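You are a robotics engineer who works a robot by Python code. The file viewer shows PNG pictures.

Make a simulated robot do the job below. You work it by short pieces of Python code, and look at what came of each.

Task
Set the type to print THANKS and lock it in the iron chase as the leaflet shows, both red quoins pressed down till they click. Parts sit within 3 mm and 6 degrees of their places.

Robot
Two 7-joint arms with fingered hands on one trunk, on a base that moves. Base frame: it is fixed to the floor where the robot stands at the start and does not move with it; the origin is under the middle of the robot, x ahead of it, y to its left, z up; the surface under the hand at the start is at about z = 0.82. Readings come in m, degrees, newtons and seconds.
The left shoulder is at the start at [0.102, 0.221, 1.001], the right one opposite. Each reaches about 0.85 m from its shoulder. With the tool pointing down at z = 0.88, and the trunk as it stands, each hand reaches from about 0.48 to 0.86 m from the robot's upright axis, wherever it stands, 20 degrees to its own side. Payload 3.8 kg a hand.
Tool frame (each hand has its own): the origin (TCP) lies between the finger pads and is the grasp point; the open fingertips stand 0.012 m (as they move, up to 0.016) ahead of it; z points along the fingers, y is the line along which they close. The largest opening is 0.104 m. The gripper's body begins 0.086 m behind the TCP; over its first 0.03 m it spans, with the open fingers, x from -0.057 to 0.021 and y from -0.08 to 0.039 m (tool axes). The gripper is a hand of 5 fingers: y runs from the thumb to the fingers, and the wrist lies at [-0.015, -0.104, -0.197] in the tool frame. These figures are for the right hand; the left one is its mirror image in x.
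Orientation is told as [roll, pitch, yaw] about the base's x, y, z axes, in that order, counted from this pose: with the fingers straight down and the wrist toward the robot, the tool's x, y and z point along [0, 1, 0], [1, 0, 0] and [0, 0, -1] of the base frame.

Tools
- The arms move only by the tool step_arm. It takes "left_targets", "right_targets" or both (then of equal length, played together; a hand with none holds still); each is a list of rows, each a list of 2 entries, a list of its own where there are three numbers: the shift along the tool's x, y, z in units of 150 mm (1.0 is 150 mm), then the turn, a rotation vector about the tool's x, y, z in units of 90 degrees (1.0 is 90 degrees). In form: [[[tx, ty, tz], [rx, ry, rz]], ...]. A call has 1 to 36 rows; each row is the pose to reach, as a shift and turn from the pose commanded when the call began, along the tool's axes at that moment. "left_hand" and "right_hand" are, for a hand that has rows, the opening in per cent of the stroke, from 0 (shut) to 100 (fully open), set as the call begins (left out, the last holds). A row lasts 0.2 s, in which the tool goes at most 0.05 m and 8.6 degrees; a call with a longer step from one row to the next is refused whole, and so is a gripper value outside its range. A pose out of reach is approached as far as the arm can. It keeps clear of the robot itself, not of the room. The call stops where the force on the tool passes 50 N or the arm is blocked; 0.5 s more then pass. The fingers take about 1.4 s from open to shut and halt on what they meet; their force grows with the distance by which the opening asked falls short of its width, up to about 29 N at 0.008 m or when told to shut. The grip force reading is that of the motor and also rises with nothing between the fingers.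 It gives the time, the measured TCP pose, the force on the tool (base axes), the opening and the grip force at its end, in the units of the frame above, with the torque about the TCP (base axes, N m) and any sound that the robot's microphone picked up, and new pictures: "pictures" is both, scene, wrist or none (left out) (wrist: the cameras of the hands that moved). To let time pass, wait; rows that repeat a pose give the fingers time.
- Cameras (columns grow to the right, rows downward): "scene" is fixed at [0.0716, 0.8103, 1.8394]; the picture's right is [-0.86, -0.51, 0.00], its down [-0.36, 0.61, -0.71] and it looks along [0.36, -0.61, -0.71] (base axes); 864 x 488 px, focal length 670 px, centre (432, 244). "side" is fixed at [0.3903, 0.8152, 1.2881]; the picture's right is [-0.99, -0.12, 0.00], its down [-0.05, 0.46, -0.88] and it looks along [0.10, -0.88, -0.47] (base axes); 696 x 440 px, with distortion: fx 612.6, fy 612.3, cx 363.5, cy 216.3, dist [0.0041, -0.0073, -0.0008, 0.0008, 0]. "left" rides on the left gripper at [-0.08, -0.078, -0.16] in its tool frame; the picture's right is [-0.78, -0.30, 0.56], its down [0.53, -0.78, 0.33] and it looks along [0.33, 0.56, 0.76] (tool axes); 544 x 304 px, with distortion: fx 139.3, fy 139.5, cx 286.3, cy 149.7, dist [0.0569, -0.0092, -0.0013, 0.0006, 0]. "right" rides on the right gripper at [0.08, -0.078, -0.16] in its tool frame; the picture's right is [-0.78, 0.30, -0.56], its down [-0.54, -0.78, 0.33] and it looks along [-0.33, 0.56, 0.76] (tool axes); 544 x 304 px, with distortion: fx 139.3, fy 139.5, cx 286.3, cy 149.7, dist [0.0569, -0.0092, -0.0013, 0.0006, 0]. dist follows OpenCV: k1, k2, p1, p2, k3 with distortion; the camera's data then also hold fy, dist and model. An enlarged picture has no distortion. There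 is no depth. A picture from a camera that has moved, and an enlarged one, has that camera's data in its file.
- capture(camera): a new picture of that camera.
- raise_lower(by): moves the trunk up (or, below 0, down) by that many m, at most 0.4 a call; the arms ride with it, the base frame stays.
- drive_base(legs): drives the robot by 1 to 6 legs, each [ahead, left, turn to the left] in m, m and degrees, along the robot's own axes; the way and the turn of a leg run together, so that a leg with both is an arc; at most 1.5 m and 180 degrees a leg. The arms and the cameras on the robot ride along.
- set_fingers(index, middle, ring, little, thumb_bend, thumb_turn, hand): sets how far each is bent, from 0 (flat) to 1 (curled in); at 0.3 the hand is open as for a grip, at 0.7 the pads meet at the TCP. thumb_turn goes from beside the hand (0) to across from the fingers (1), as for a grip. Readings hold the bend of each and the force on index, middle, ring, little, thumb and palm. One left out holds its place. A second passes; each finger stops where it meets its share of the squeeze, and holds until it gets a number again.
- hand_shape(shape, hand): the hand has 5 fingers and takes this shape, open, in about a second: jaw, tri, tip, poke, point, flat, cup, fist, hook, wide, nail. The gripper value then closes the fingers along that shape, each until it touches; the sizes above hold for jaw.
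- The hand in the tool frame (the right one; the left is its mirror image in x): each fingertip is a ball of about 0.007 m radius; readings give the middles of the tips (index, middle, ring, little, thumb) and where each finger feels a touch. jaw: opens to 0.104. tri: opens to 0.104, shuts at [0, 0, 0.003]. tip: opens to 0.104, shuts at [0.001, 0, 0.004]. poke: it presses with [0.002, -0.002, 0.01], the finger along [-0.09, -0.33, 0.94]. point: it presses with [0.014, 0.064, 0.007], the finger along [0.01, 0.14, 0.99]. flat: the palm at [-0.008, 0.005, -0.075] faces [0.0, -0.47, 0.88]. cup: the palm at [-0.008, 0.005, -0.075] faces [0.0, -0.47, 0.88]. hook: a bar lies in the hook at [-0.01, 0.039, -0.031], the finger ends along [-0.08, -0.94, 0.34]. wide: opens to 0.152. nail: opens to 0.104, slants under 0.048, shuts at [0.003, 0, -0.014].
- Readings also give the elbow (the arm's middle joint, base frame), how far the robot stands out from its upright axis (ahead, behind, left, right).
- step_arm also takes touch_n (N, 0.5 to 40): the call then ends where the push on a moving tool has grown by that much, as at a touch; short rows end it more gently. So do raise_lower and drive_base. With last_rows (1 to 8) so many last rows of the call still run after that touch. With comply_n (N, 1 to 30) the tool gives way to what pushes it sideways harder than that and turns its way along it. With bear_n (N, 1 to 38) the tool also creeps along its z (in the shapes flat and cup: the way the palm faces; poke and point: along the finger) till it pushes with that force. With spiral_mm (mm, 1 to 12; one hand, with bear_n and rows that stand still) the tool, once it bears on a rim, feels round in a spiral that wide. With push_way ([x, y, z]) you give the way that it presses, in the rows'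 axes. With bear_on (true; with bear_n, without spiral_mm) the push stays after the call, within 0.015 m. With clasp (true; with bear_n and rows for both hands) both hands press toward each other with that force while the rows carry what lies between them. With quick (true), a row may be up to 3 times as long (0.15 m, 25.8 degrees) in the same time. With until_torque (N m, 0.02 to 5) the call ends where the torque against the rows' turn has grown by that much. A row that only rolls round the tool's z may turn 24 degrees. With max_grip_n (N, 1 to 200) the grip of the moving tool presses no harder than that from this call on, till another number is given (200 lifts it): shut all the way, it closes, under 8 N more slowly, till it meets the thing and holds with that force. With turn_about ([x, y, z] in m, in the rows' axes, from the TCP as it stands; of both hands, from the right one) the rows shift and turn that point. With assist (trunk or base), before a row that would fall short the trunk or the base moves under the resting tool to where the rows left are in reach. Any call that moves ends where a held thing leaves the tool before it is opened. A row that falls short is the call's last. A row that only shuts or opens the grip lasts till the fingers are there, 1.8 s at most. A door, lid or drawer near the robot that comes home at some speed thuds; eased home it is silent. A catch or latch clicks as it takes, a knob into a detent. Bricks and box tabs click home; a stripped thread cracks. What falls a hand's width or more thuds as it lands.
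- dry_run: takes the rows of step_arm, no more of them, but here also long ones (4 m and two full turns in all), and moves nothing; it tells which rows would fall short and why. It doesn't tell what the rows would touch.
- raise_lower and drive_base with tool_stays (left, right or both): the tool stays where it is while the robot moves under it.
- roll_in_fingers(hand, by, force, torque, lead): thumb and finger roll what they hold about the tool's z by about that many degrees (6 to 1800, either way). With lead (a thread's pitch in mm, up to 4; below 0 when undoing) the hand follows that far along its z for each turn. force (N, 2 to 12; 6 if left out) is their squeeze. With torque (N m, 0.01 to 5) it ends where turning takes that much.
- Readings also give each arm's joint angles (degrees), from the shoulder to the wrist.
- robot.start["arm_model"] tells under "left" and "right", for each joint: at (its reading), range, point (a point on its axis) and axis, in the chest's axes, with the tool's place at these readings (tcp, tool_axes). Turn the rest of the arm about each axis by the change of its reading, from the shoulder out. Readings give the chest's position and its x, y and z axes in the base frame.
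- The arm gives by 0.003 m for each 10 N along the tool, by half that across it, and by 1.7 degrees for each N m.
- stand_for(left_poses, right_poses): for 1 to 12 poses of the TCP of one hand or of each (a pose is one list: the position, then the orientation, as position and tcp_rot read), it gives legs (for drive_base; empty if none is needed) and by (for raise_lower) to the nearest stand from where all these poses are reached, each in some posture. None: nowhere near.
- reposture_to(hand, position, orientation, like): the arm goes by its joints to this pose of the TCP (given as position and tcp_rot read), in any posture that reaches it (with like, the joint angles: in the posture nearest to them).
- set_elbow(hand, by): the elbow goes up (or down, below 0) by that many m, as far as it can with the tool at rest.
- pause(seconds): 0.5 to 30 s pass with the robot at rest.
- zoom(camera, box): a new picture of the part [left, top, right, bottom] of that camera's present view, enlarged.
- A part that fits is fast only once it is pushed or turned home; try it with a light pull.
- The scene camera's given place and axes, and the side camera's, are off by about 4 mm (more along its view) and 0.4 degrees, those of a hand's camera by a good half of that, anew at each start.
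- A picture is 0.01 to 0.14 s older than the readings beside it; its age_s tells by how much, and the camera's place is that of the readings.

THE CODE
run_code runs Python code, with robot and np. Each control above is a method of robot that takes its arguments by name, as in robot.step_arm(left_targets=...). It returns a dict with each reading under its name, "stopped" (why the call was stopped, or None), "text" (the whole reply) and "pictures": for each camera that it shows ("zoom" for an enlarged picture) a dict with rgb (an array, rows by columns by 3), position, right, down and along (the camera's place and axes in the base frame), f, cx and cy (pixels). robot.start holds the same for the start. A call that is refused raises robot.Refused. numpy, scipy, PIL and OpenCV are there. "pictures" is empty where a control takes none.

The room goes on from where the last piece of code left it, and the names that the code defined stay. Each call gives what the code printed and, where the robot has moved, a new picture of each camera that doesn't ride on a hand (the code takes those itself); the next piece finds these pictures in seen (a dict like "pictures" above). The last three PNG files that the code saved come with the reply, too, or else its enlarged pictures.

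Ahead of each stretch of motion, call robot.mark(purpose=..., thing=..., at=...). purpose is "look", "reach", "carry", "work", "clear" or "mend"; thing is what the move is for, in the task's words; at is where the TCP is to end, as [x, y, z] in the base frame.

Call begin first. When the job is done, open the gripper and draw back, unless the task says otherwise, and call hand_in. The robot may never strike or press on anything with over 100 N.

Request:
begin()

```text
The code runs in /workdir/runs/start0.
t: 0.0
left_position: [0.4705, 0.2768, 1.0789]
left_tcp_rot: [0.0, 0.0, -0.1]
left_wrist_force: [0.0, 0.1, 0.0]
left_moment: [-0.01, -0.02, 0.02]
left_opening: 0.104
left_gripper_force: 0.0
left_shape: jaw
left_bend: [0.3, 0.3, 0.3, 0.3, 0.3, 0.97]
left_finger forces: [0.0, 0.0, 0.1, 0.0, 0.0, 0.1]
left_fingertips: [[-0.0068, 0.0582, 0.0023], [0.0103, 0.0584, 0.0036], [0.0273, 0.0598, -0.0002], [0.0422, 0.057, -0.0193], [0.0006, -0.0591, 0.0019]]
left_joint angles: [108.2, 61.8, -35.2, 114.4, 82.1, -115.2, 42.5]
left_elbow: [0.2545, 0.4686, 1.0239]
right_position: [0.4629, -0.1432, 1.073]
right_tcp_rot: [-0.1, 0.1, -0.1]
right_wrist_force: [-0.2, 0.4, -1.2]
right_moment: [0.03, -0.02, -0.02]
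right_opening: 0.1035
right_gripper_force: 0.0
right_shape: jaw
right_bend: [0.3, 0.3, 0.3, 0.3, 0.3, 0.97]
right_finger forces: [0.0, 0.0, 0.0, 0.1, 0.0, 0.0]
right_fingertips: [[0.0062, 0.0576, 0.0031], [-0.0104, 0.0591, 0.004], [-0.0275, 0.0591, -0.0002], [-0.0424, 0.0566, -0.0197], [0.0007, -0.0588, 0.0022]]
right_joint angles: [121.3, 45.5, -51.8, 116.8, 82.9, -115.2, 63.9]
right_elbow: [0.3172, -0.4112, 1.0635]
trunk travel left (down, up): [-0.1, 0.356]
robot x, y, heading: [-0.0011, 0.0033, 0.1]
stands out: [0.546, 0.317, 0.549, 0.489]
chest position: [0.0647, -0.0003, 1.0144]
chest axes: [[0.9459, 0.0, -0.3246], [0.0, 1.0, 0.0], [0.3246, 0.0, 0.9459]]
at 0 s; pictures: scene, side
```

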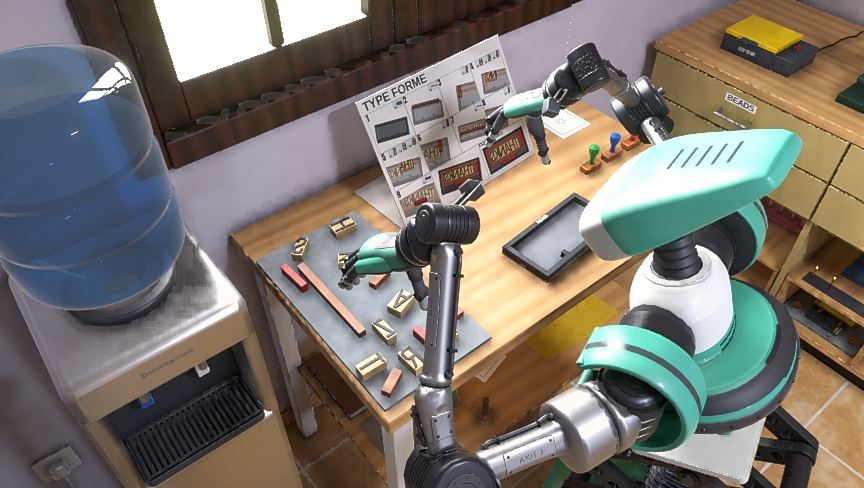

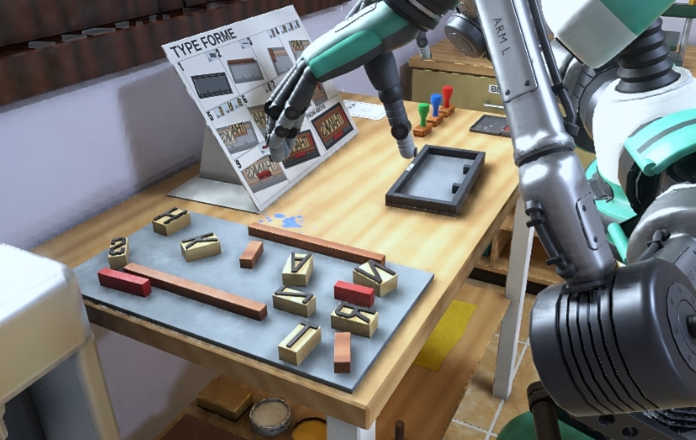

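```python
from PIL import Image
def save(p,name):
    Image.fromarray(p['rgb']).save(name)
r=robot.zoom(camera='scene',box=[350,30,550,230]); print(r['text']); save(r['pictures']['zoom'],'a.png')
r=robot.zoom(camera='side',box=[150,0,370,220]); save(r['pictures']['zoom'],'b.png')
print({k:v for k,v in r['pictures']['zoom'].items() if k!='rgb'}, r['pictures']['zoom']['rgb'].shape)
r=robot.capture(camera='right'); save(r['pictures']['right'],'c.png')
print(robot.start.keys())
print(robot.start['arm_model'])
```

```text
2.44 times; it has an f, cx and cy of its own
{'position': array([0.3903, 0.8152, 1.2881]), 'right': array([-0.9933, -0.1155,  0.    ]), 'down': array([-0.0539,  0.4634, -0.8845]), 'along': array([ 0.1021, -0.8786, -0.4665]), 'f': 1227.1, 'cx': 555.3, 'cy': 432.9, 'age_s': 0.039} (441, 696, 3)
dict_keys(['stopped', 'text', 't', 'left_position', 'left_tcp_rot', 'left_wrist_force', 'left_moment', 'left_opening', 'left_gripper_force', 'left_shape', 'left_bend', 'left_finger forces', 'left_fingertips', 'left_joint angles', 'left_elbow', 'right_position', 'right_tcp_rot', 'right_wrist_force', 'right_moment', 'right_opening', 'right_gripper_force', 'right_shape', 'right_bend', 'right_finger forces', 'right_fingertips', 'right_joint angles', 'right_elbow', 'trunk travel left (down, up)', 'robot x, y, heading', 'stands out', 'chest position', 'chest axes', 'pictures', 'arm_model'])
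{'left': {'at': [108.2, 61.8, -35.2, 114.37, 82.07, -115.17, 42.54], 'range': [[-66.0, 170.0], [-23.0, 147.0], [-147.0, 147.0], [2.0, 144.0], [-164.0, 164.0], [-115.0, 115.0], [-172.0, 172.0]], 'point': [[0.0396, 0.152, 0.0002], [0.0396, 0.2211, 0.0002], [0.0789, 0.2983, 0.0131], [0.1774, 0.4703, 0.071], [0.1945, 0.4266, 0.1694], [0.1993, 0.2901, 0.3457], [0.2449, 0.2901, 0.3149]], 'axis': [[0.0, -1.0, 0.0], [-0.3126, 0.0, 0.9499], [-0.4489, -0.8813, -0.1478], [0.8642, -0.3862, -0.3224], [-0.0216, 0.6118, -0.7907], [-0.3786, -0.737, -0.5599], [-0.8283, -0.0002, 0.5603]], 'slides': [False, False, False, False, False, False, False], 'tcp': [0.3621, 0.2751, 0.193], 'tool_axes': [[-0.0003, 1.0, -0.0001], [0.9459, 0.0003, 0.3243], [0.3243, 0.0, -0.9459]]}, 'right': {'at': [121.35, 45.52, -51.84, 116.75, 82.87, -115.17, 63.95], 'range': [[-66.0, 170.0], [-23.0, 147.0], [-147.0, 147.0], [2.0, 144.0], [-164.0, 164.0], [-115.0, 115.0], [-172.0, 172.0]], 'point': [[0.0396, -0.1521, 0.0002], [0.0396, -0.2211, 0.0002], [0.092, -0.2836, 0.0321], [0.219, -0.4132, 0.1309], [0.2234, -0.3394, 0.211], [0.1946, -0.158, 0.3376], [0.2402, -0.158, 0.3068]], 'axis': [[0.0, -1.0, 0.0], [0.5205, 0.0, -0.8538], [0.5983, -0.7135, 0.3647], [-0.7857, -0.4329, 0.4419], [-0.1288, 0.8131, 0.5677], [0.503, -0.4398, 0.7441], [0.8283, -0.0007, -0.5603]], 'slides': [False, False, False, False, False, False, False], 'tcp': [0.3574, -0.1431, 0.1849], 'tool_axes': [[0.0009, 1.0, 0.0001], [0.9459, -0.0009, 0.3243], [0.3243, -0.0002, -0.9459]]}}
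at 0 s; pictures: a.png, b.png, c.png
```

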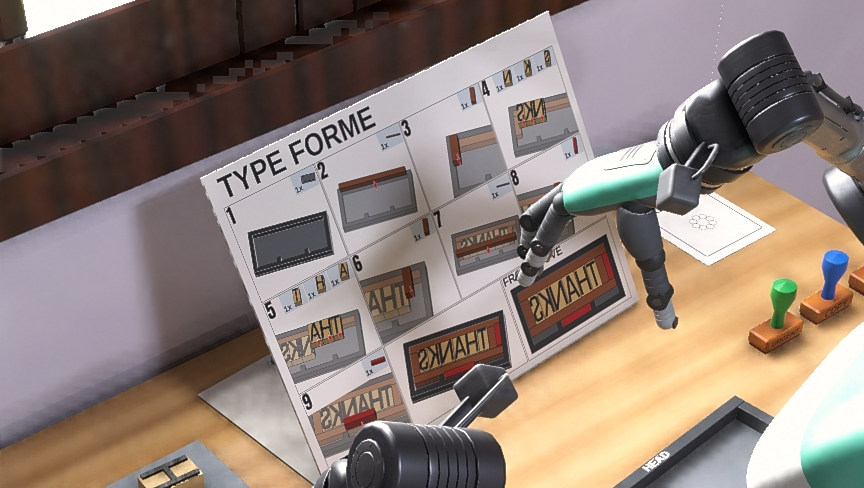

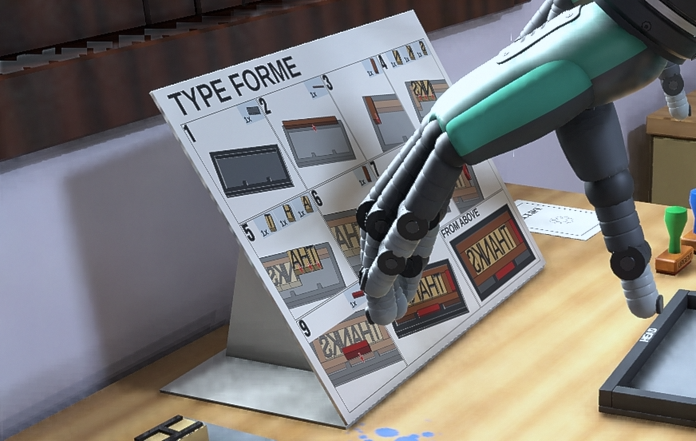

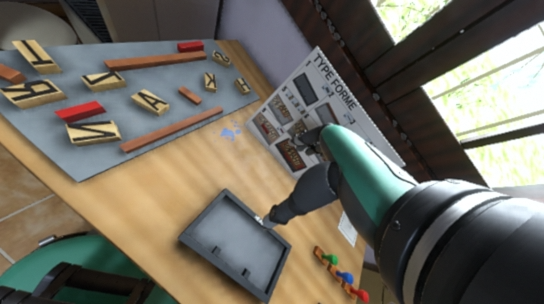

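```python
r=robot.zoom(camera='scene',box=[365,80,450,165]); save(r['pictures']['zoom'],'a.png'); print(r['text'])
r=robot.zoom(camera='scene',box=[440,45,525,130]); save(r['pictures']['zoom'],'b.png')
r=robot.zoom(camera='scene',box=[435,115,535,200]); save(r['pictures']['zoom'],'c.png')
```

```text
5.74 times; it has an f, cx and cy of its own
at 0 s; pictures: a.png, b.png, c.png
```

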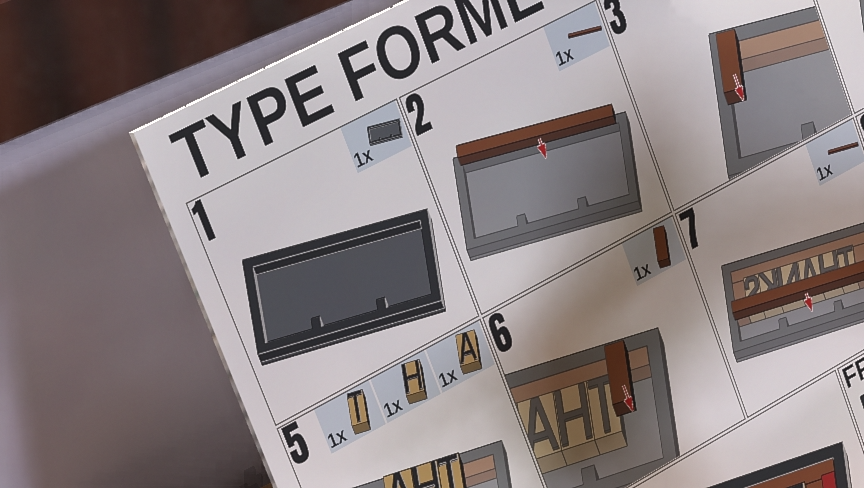

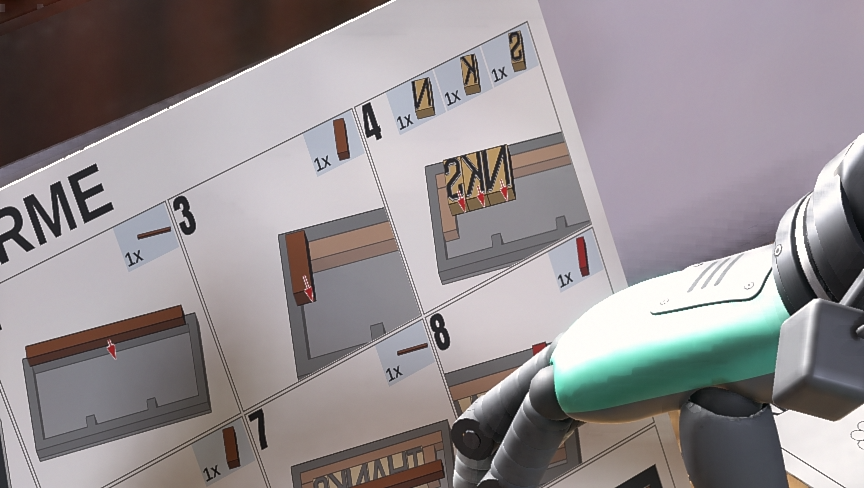

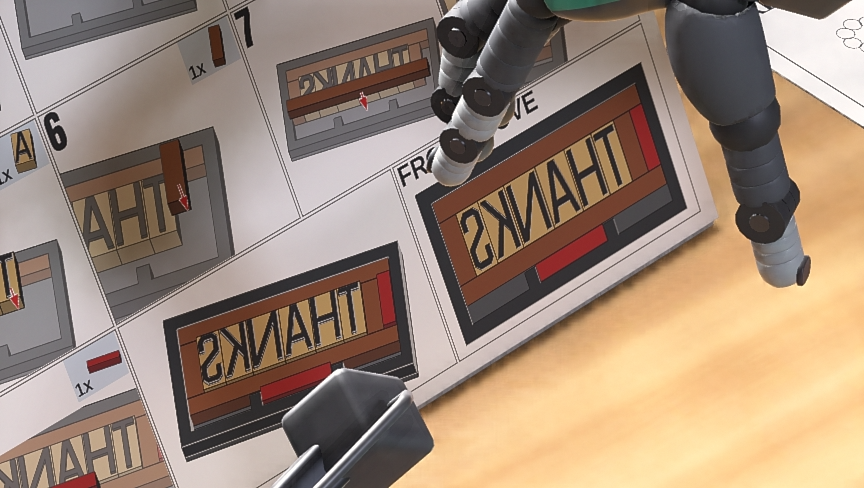

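```python
r=robot.zoom(camera='scene',box=[380,135,465,220]); save(r['pictures']['zoom'],'a.png'); print(r['text'])
r=robot.capture(camera='left'); save(r['pictures']['left'],'b.png')
r=robot.zoom(camera='side',box=[260,90,370,180]); save(r['pictures']['zoom'],'c.png')
```

```text
5.74 times; it has an f, cx and cy of its own
at 0 s; pictures: a.png, b.png, c.png
```

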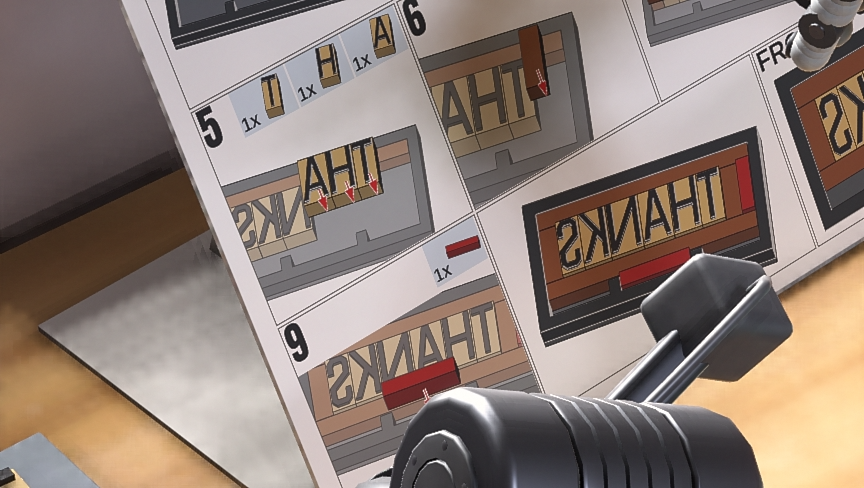

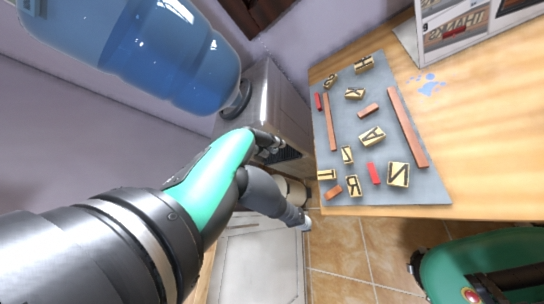

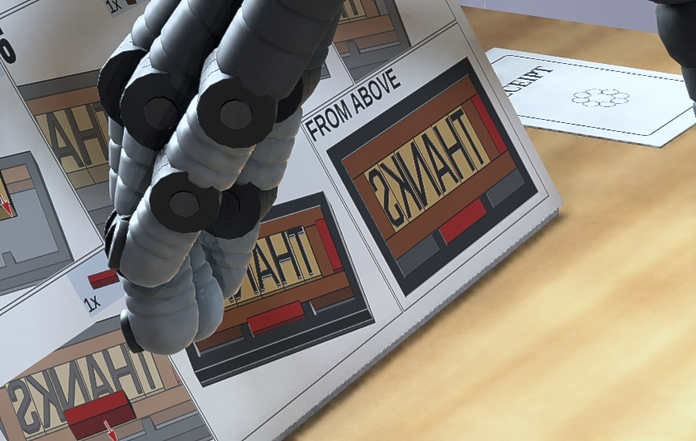

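```python
Z={}
def zoom(cam,box,name=None):
    r=robot.zoom(camera=cam,box=box); p=r['pictures']['zoom']
    if name: save(p,name+'.png'); Z[name]=p
    return p
zoom('side',[60,190,260,340],'s1'); zoom('side',[230,210,440,400],'s2'); zoom('side',[370,130,500,225],'s3')
```

```text
at 0 s; pictures: s1.png, s2.png, s3.png
```

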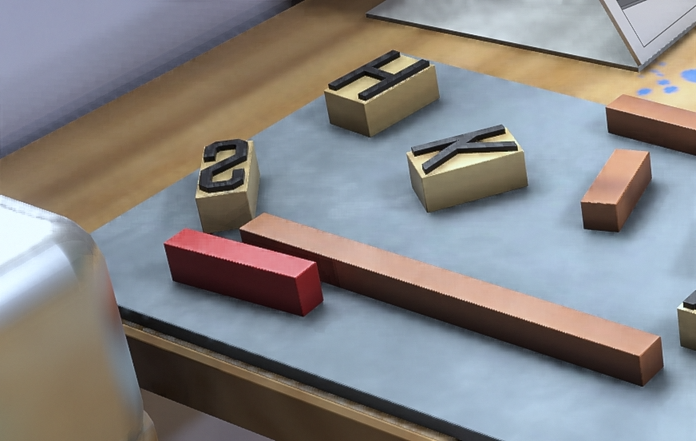

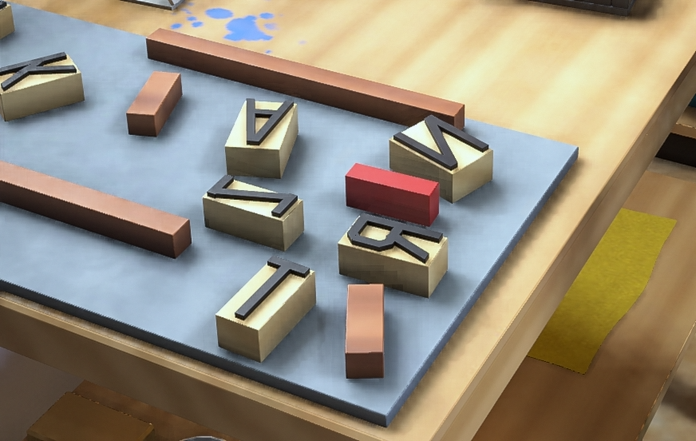

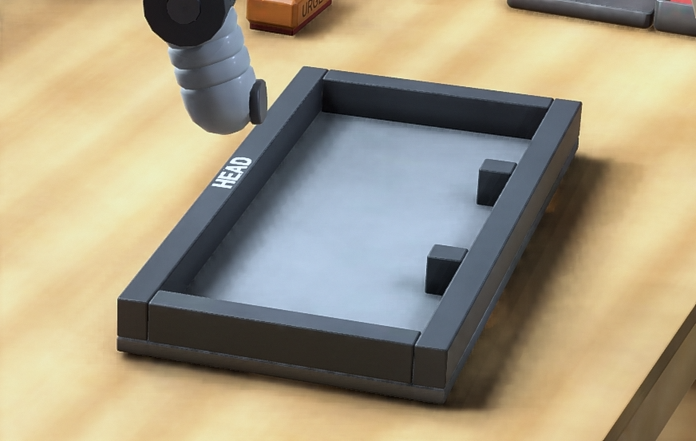

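```python
zoom('scene',[250,200,500,420],'c1'); zoom('scene',[490,185,620,290],'c2'); zoom('left',[295,45,465,215],'l1')
```

```text
at 0 s; pictures: c1.png, c2.png, l1.png
```

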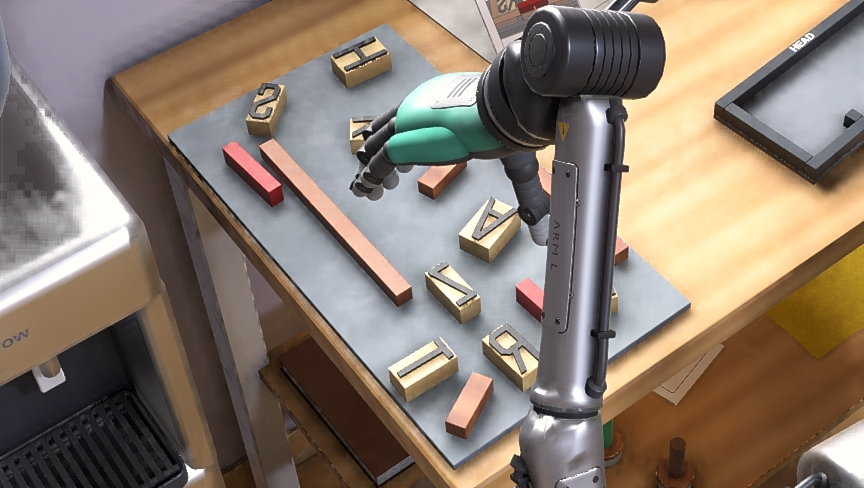

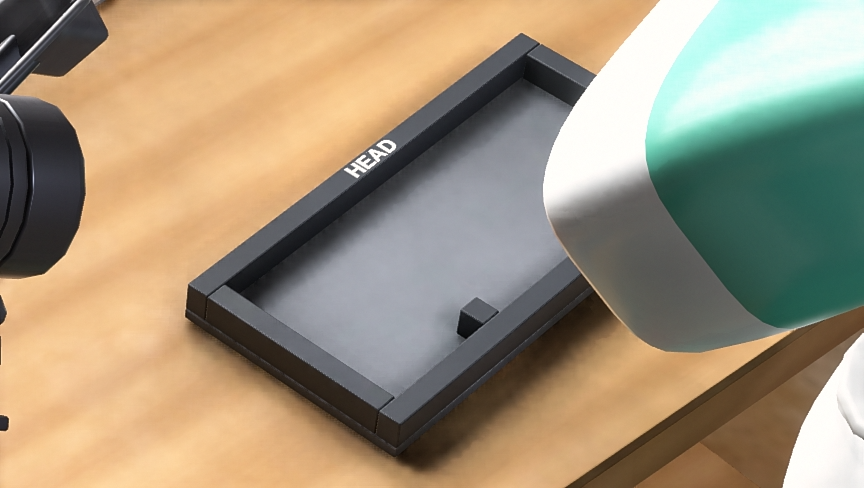

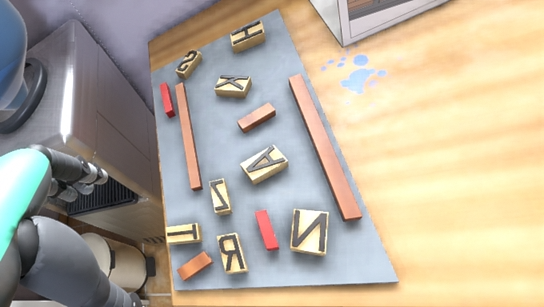

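```python
import cv2, pickle
def proj(p,P):
    P=np.asarray(P,float); d=P-np.asarray(p['position'])
    x=d@np.asarray(p['right']); y=d@np.asarray(p['down']); z=d@np.asarray(p['along'])
    return np.stack([p['cx']+p['f']*x/z, p['cy']+p['f']*y/z],-1)
def ray(p,uv):
    u,v=uv
    d=np.asarray(p['along'])+np.asarray(p['right'])*(u-p['cx'])/p['f']+np.asarray(p['down'])*(v-p['cy'])/p['f']
    return np.asarray(p['position']), d/np.linalg.norm(d)
def onz(p,uv,z):
    o,d=ray(p,uv); return o+d*(z-o[2])/d[2]
def tri(obs):
    A=np.zeros((3,3)); b=np.zeros(3)
    for p,uv in obs:
        o,d=ray(p,uv); M=np.eye(3)-np.outer(d,d); A+=M; b+=M@o
    X=np.linalg.solve(A,b)
    return X,[round(float(np.linalg.norm(np.cross(X-ray(p,uv)[0],ray(p,uv)[1])))*1000,1) for p,uv in obs]
np.set_printoptions(precision=4,suppress=True,linewidth=160)
s3,c2=Z['s3'],Z['c2']
for a,b in [((118,298),(188,286)),((445,349),(401,424)),((305,66),(523,33)),((446,404),(398,457)),((117,349),(185,316)),((324,112),(526,77))]:
    print(tri([(s3,a),(c2,b)]))
s2,c1,s1=Z['s2'],Z['c1'],Z['s1']
for a,b in [((579,147),(690,303)),((387,416),(455,467))]:
    print(tri([(s2,a),(c1,b)]))
for k in Z: print(k,{kk:v for kk,v in Z[k].items() if kk!='rgb'})
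```

```text
(array([ 0.4611, -0.1288,  0.8309]), [1.5, 1.5])
(array([ 0.3421, -0.0997,  0.8315]), [1.1, 1.1])
(array([ 0.3984, -0.3739,  0.8309]), [1.7, 1.7])
(array([ 0.3406, -0.1004,  0.8094]), [0.6, 0.6])
(array([ 0.4615, -0.1308,  0.809 ]), [1.1, 1.1])
(array([ 0.3892, -0.3626,  0.8142]), [1.4, 1.4])
(array([0.3746, 0.0856, 0.8162]), [0.1, 0.1])
(array([0.4608, 0.3189, 0.8108]), [0.0, 0.0])
s1 {'position': array([0.3903, 0.8152, 1.2881]), 'right': array([-0.9933, -0.1155,  0.    ]), 'down': array([-0.0539,  0.4634, -0.8845]), 'along': array([ 0.1021, -0.8786, -0.4665]), 'f': 1796.7, 'cx': 945.2, 'cy': 77.0, 'age_s': 0.039}
s2 {'position': array([0.3903, 0.8152, 1.2881]), 'right': array([-0.9933, -0.1155,  0.    ]), 'down': array([-0.0539,  0.4634, -0.8845]), 'along': array([ 0.1021, -0.8786, -0.4665]), 'f': 1419.0, 'cx': 414.1, 'cy': 14.5, 'age_s': 0.039}
s3 {'position': array([0.3903, 0.8152, 1.2881]), 'right': array([-0.9933, -0.1155,  0.    ]), 'down': array([-0.0539,  0.4634, -0.8845]), 'along': array([ 0.1021, -0.8786, -0.4665]), 'f': 2840.4, 'cx': 16.7, 'cy': 399.9, 'age_s': 0.039}
c1 {'position': array([0.0716, 0.8103, 1.8394]), 'right': array([-0.8577, -0.5142,  0.    ]), 'down': array([-0.363 ,  0.6055, -0.7083]), 'along': array([ 0.3642, -0.6075, -0.706 ]), 'f': 1487.0, 'cx': 558.4, 'cy': 97.6, 'age_s': 0.04}
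c2 {'position': array([0.0716, 0.8103, 1.8394]), 'right': array([-0.8577, -0.5142,  0.    ]), 'down': array([-0.363 ,  0.6055, -0.7083]), 'along': array([ 0.3642, -0.6075, -0.706 ]), 'f': 3115.7, 'cx': -139.7, 'cy': 274.2, 'age_s': 0.04}
l1 {'position': array([0.3924, 0.1946, 1.2381]), 'right': array([-0.2954, -0.7768, -0.5562]), 'down': array([-0.7778,  0.5336, -0.3322]), 'along': array([ 0.5548,  0.3344, -0.7618]), 'f': 257.8, 'cx': 109.0, 'cy': 187.6, 'age_s': 0.042}
at 0 s; pictures: none, as the robot has not moved
```

```python
CAM={c:{k:v for k,v in robot.start['pictures'][c].items() if k!='rgb'} for c in ('scene','side')}
print(CAM)
def tiles(cam,box,mag=5.5):
    W,H={'scene':(864,488),'side':(696,440),'left':(544,304),'right':(544,304)}[cam]
    w,h=W/mag,H/mag
    nx=max(1,int(np.ceil((box[2]-box[0]-w)/(w*0.9)))+1); ny=max(1,int(np.ceil((box[3]-box[1]-h)/(h*0.9)))+1)
    xs=np.linspace(box[0],max(box[0],box[2]-w),nx); ys=np.linspace(box[1],max(box[1],box[3]-h),ny)
    out=[]
    for y in ys:
        for x in xs:
            out.append(zoom(cam,[float(x),float(y),float(min(W,x+w)),float(min(H,y+h))]))
    return out
def merge(ts):
    # one big pinhole picture from tiles
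    f=ts[0]['f']
    x0=min(-t['cx']/t['f'] for t in ts); y0=min(-t['cy']/t['f'] for t in ts)
    x1=max((t['rgb'].shape[1]-t['cx'])/t['f'] for t in ts); y1=max((t['rgb'].shape[0]-t['cy'])/t['f'] for t in ts)
    W,H=int((x1-x0)*f),int((y1-y0)*f); cx,cy=-x0*f,-y0*f
    acc=np.zeros((H,W,3),np.float32); wt=np.zeros((H,W),np.float32)
    for t in ts:
        s=f/t['f']; M=np.array([[s,0,cx-s*t['cx']],[0,s,cy-s*t['cy']]])
        h,w=t['rgb'].shape[:2]
        m=np.outer(np.minimum(np.arange(h)+1,h-np.arange(h)),np.minimum(np.arange(w)+1,w-np.arange(w))).astype(np.float32)
        a=cv2.warpAffine(t['rgb'].astype(np.float32),M,(W,H),flags=cv2.INTER_LINEAR,borderMode=cv2.BORDER_REPLICATE); mm=cv2.warpAffine(m,M,(W,H))
        acc+=a*mm[...,None]; wt+=mm
    p={k:ts[0][k] for k in ('position','right','down','along')}
    p.update(f=f,cx=cx,cy=cy,rgb=(acc/np.maximum(wt,1e-6)[...,None]).clip(0,255).astype(np.uint8))
    return p
import time
t0=time.time()
SIDE0=merge(tiles('side',[60,130,500,400])); SCENE0=merge(tiles('scene',[250,185,620,420]))
print(time.time()-t0,SIDE0['rgb'].shape,SCENE0['rgb'].shape)
def ortho(p,z,xr,yr,res=0.0004):
    xs=np.arange(xr[1],xr[0],-res); ys=np.arange(yr[1],yr[0],-res)
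    X,Y=np.meshgrid(xs,ys,indexing='ij'); P=np.stack([X,Y,np.full_like(X,z)],-1)
    uv=proj(p,P).astype(np.float32)
    return cv2.remap(p['rgb'],uv[...,0],uv[...,1],cv2.INTER_LINEAR)
Image.fromarray(ortho(SIDE0,0.836,(0.36,0.78),(-0.04,0.35))).save('a.png')
Image.fromarray(ortho(SCENE0,0.836,(0.36,0.78),(-0.04,0.35))).save('b.png')
```

```text
{'scene': {'position': array([0.0716, 0.8103, 1.8394]), 'right': array([-0.8577, -0.5142,  0.    ]), 'down': array([-0.363 ,  0.6055, -0.7083]), 'along': array([ 0.3642, -0.6075, -0.706 ]), 'f': 670.4, 'cx': 432.0, 'cy': 244.0, 'age_s': 0.04}, 'side': {'position': array([0.3903, 0.8152, 1.2881]), 'right': array([-0.9933, -0.1155,  0.    ]), 'down': array([-0.0539,  0.4634, -0.8845]), 'along': array([ 0.1021, -0.8786, -0.4665]), 'f': 612.6, 'cx': 363.5, 'cy': 216.3, 'fy': 612.3, 'dist': array([ 0.0041, -0.0073, -0.0008,  0.0008,  0.    ]), 'model': 'radial', 'age_s': 0.039}}
28.655644416809082 (1487, 2420, 3) (1292, 2035, 3)
at 0 s; pictures: a.png, b.png
```

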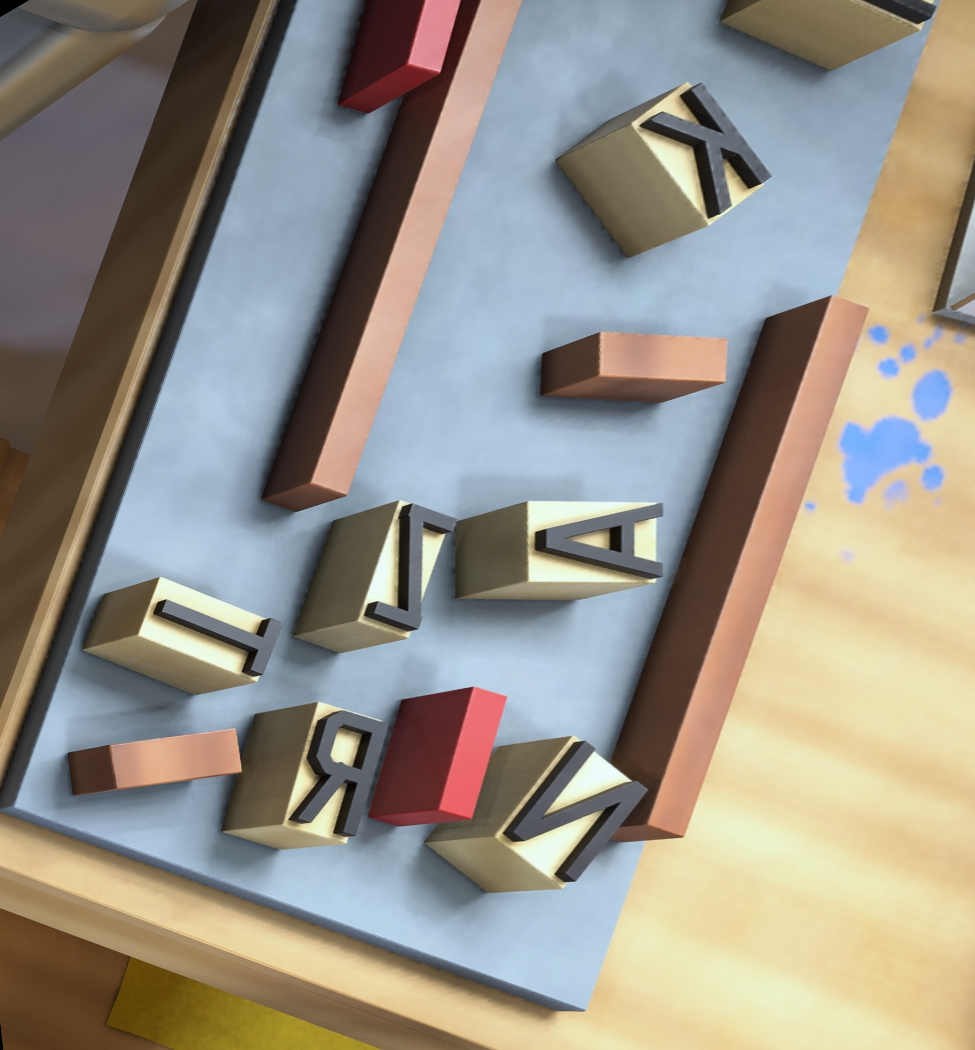

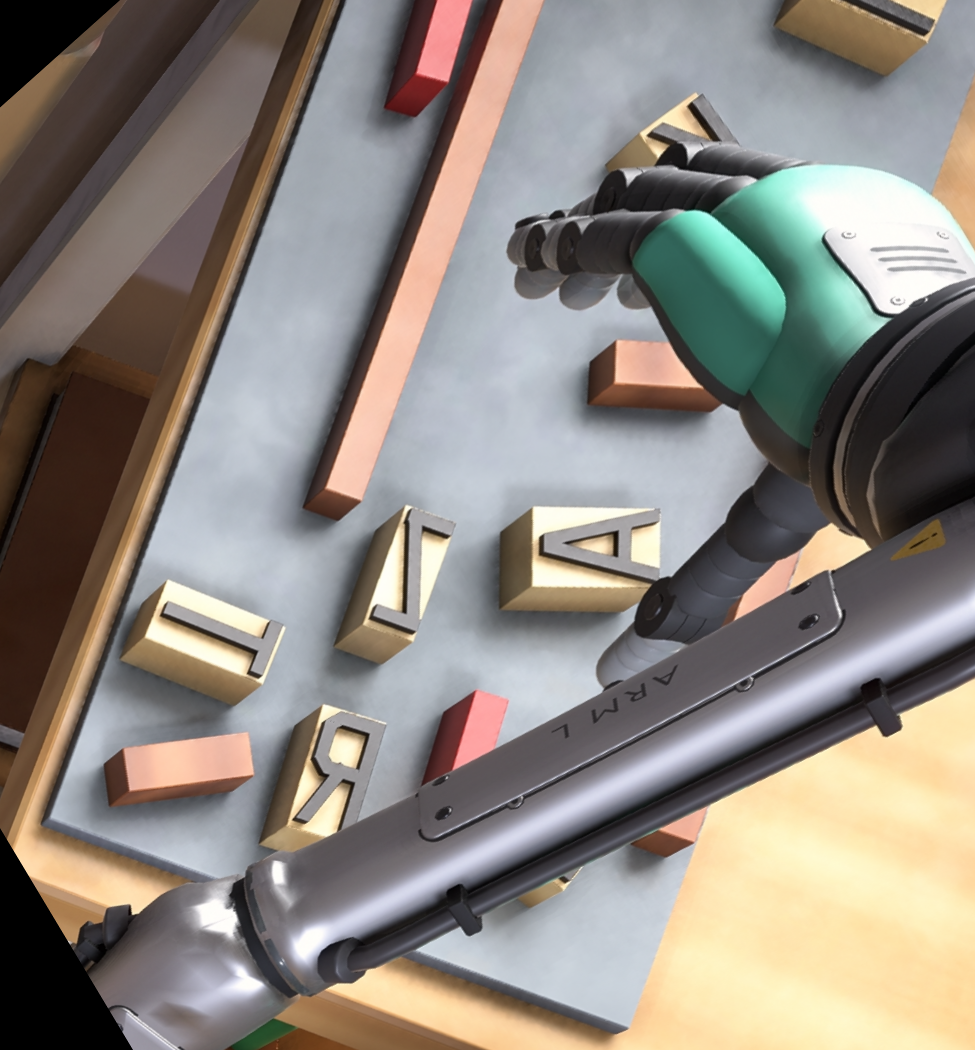

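```python
t0=time.time()
LEFT0=merge(tiles('left',[300,45,460,215],5.0)); RIGHT0=merge(tiles('right',[0,30,300,304],4.0))
print(time.time()-t0,LEFT0['rgb'].shape,RIGHT0['rgb'].shape)
save(LEFT0,'a.png'); save(RIGHT0,'b.png')
```

```text
11.757876634597778 (857, 794, 3) (1127, 1227, 3)
at 0 s; pictures: a.png, b.png
```

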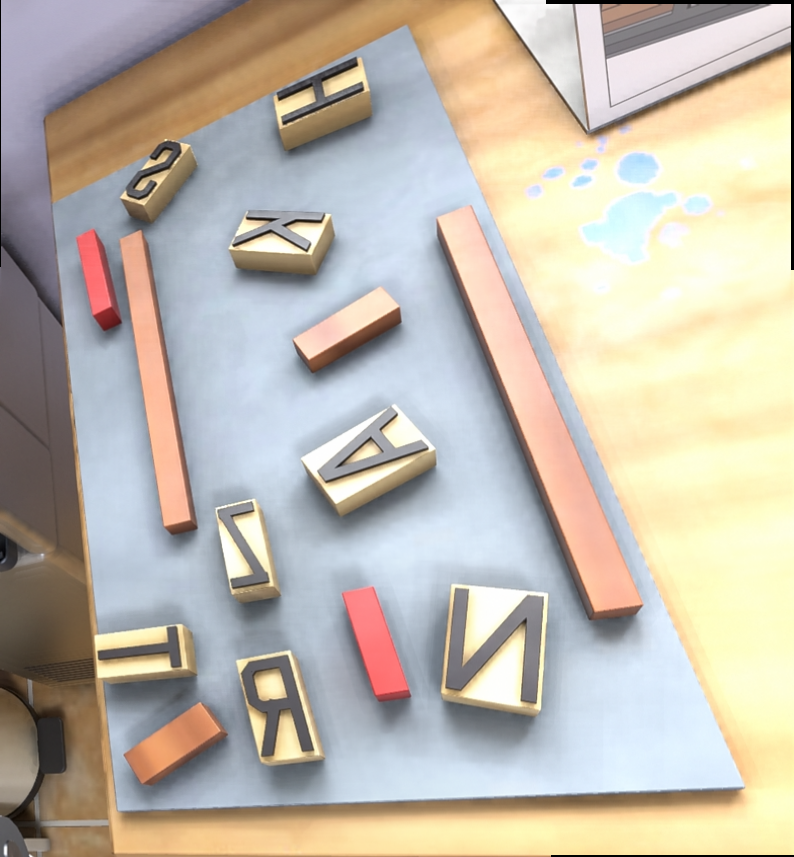

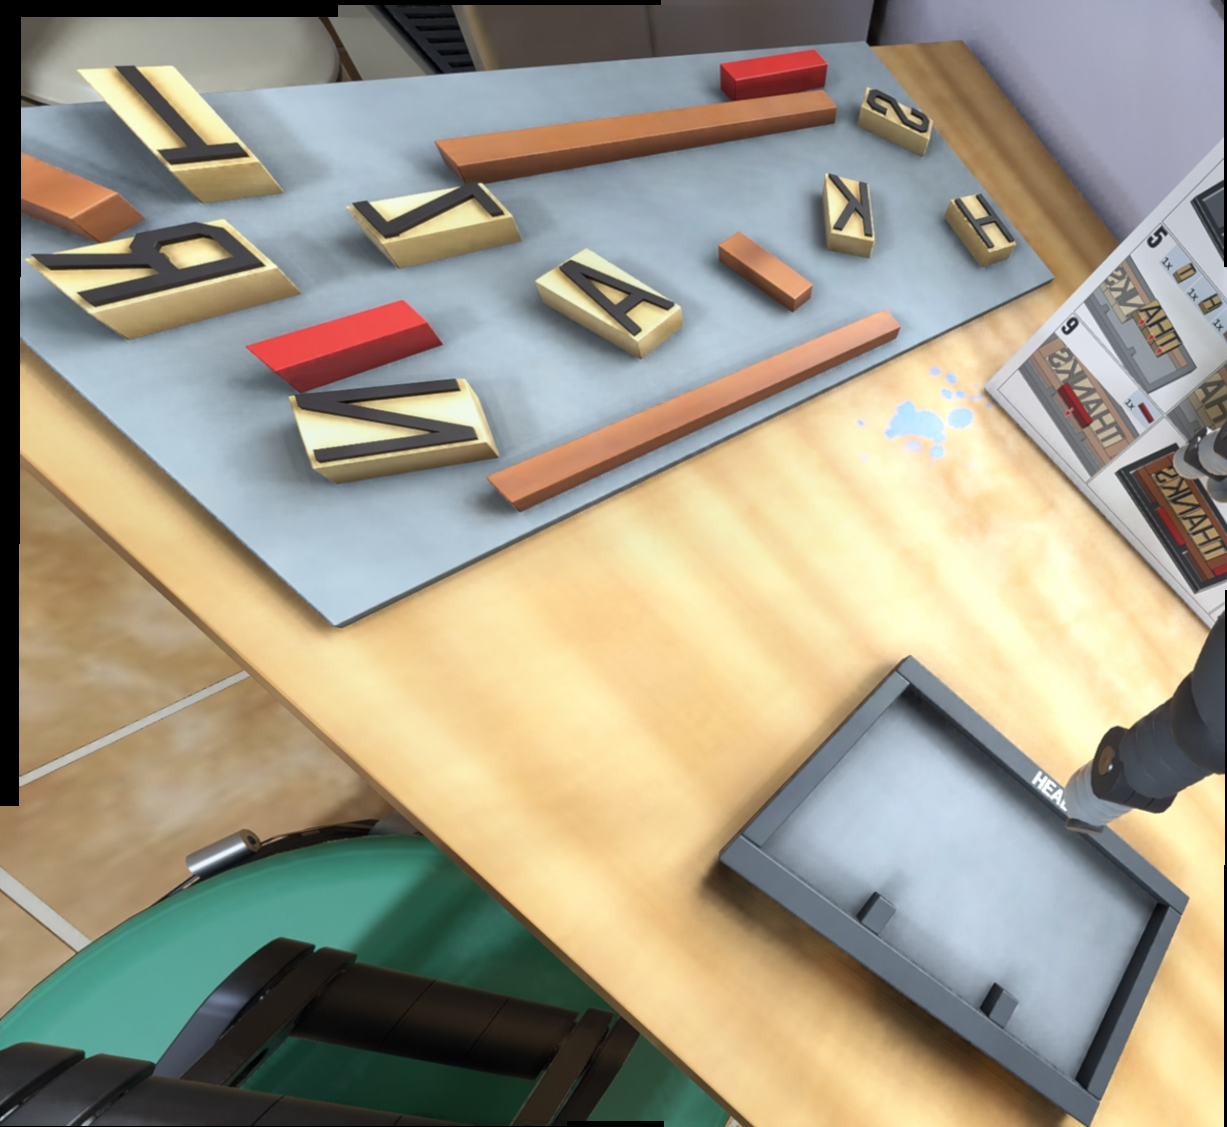

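```python
def crop(p,box,s=1.0):
    q={k:v for k,v in p.items() if k!='rgb'}
    im=p['rgb'][box[1]:box[3],box[0]:box[2]]
    if s!=1: im=cv2.resize(im,None,fx=s,fy=s,interpolation=cv2.INTER_CUBIC)
    q.update(rgb=im,f=p['f']*s,cx=(p['cx']-box[0]+0.5)*s-0.5,cy=(p['cy']-box[1]+0.5)*s-0.5)
    return q
SA=crop(SIDE0,[0,380,1200,1080]); SB=crop(SIDE0,[980,480,2100,1480]); SC=crop(SIDE0,[1750,50,2420,520],1.5)
save(SA,'a.png'); save(SB,'b.png'); save(SC,'c.png')
```

```text
at 0 s; pictures: a.png, b.png, c.png
```

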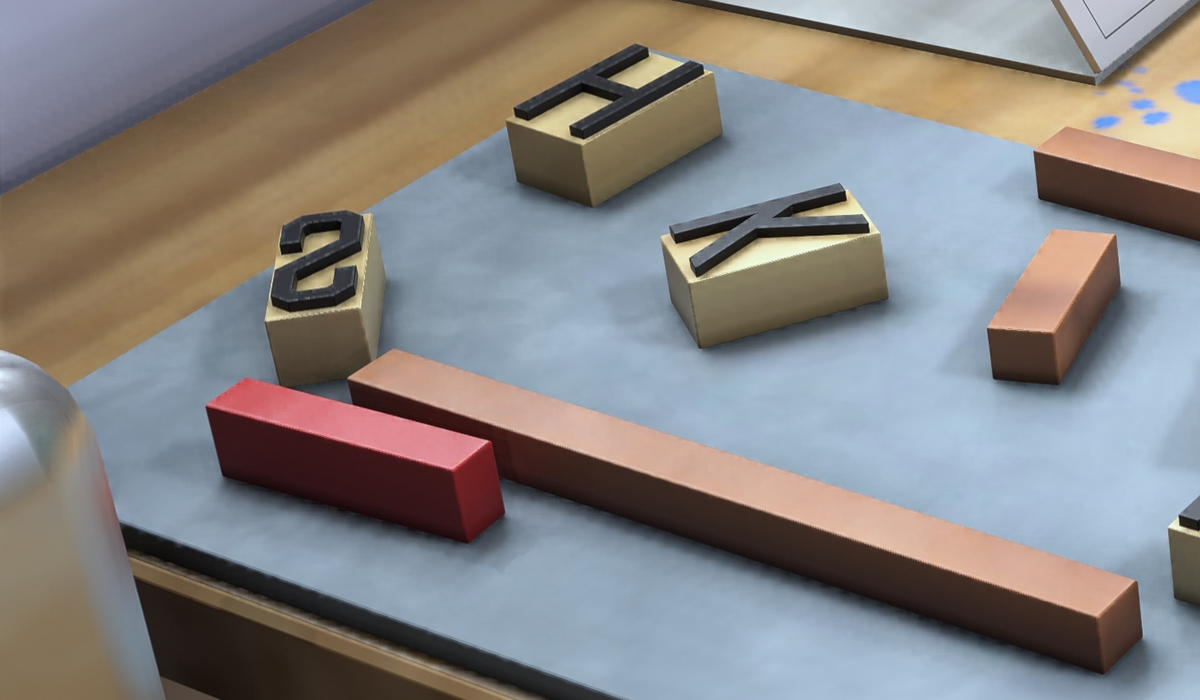

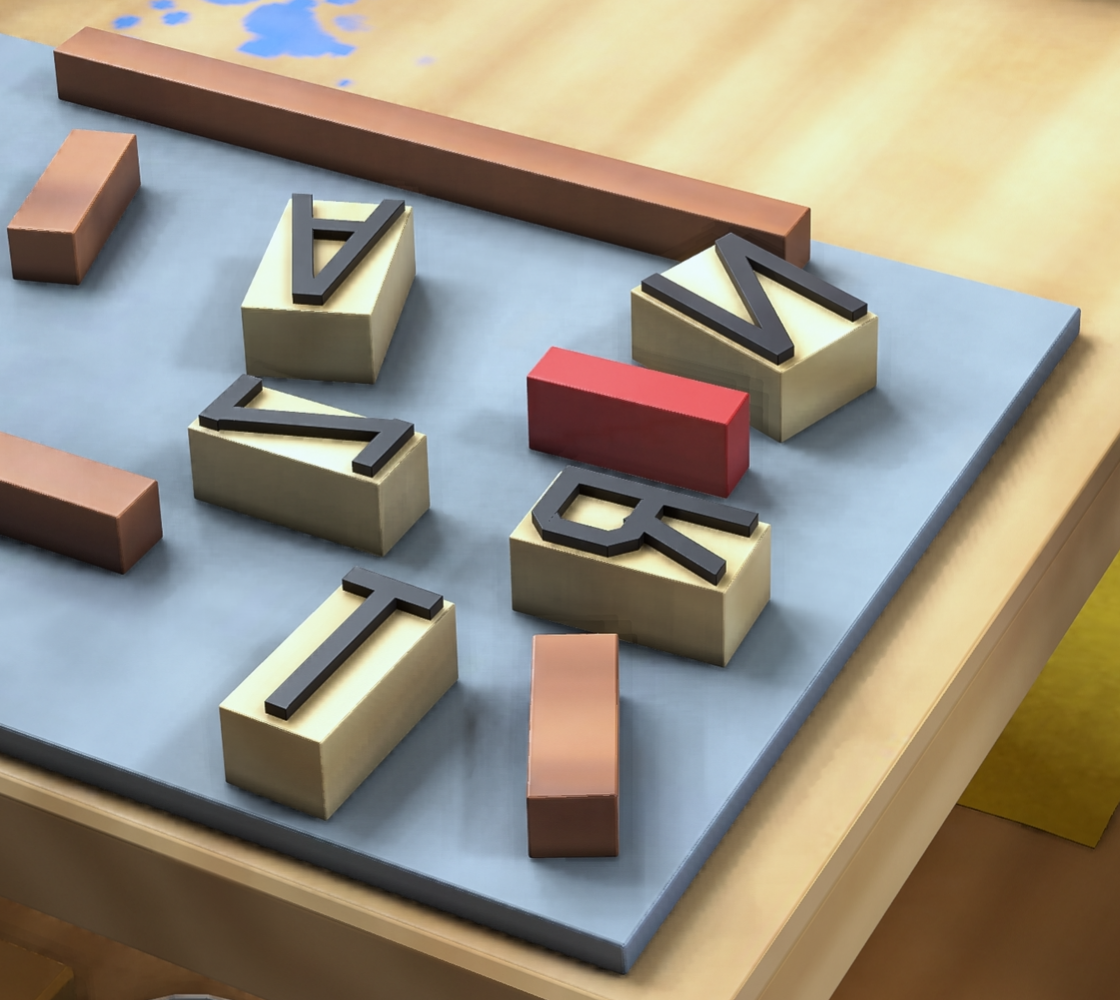

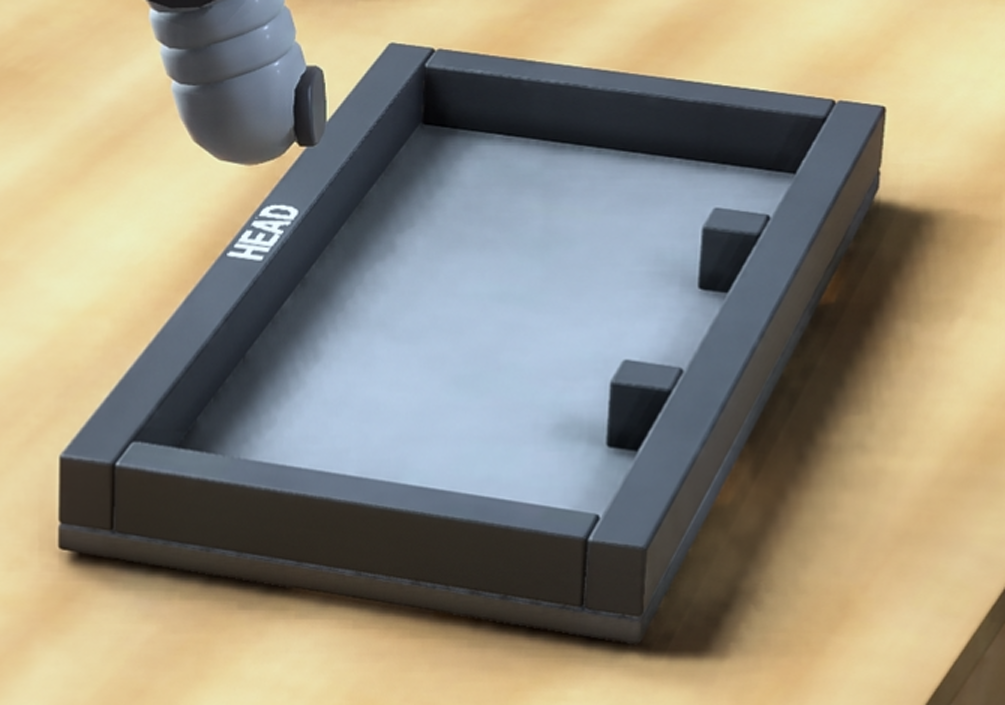

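```python
CA=crop(SCENE0,[0,100,900,900]); CB=crop(SCENE0,[450,500,1400,1290]); CC=crop(SCENE0,[1350,20,2035,580],1.5)
save(CA,'a.png'); save(CB,'b.png'); save(CC,'c.png')
```

```text
at 0 s; pictures: a.png, b.png, c.png
```

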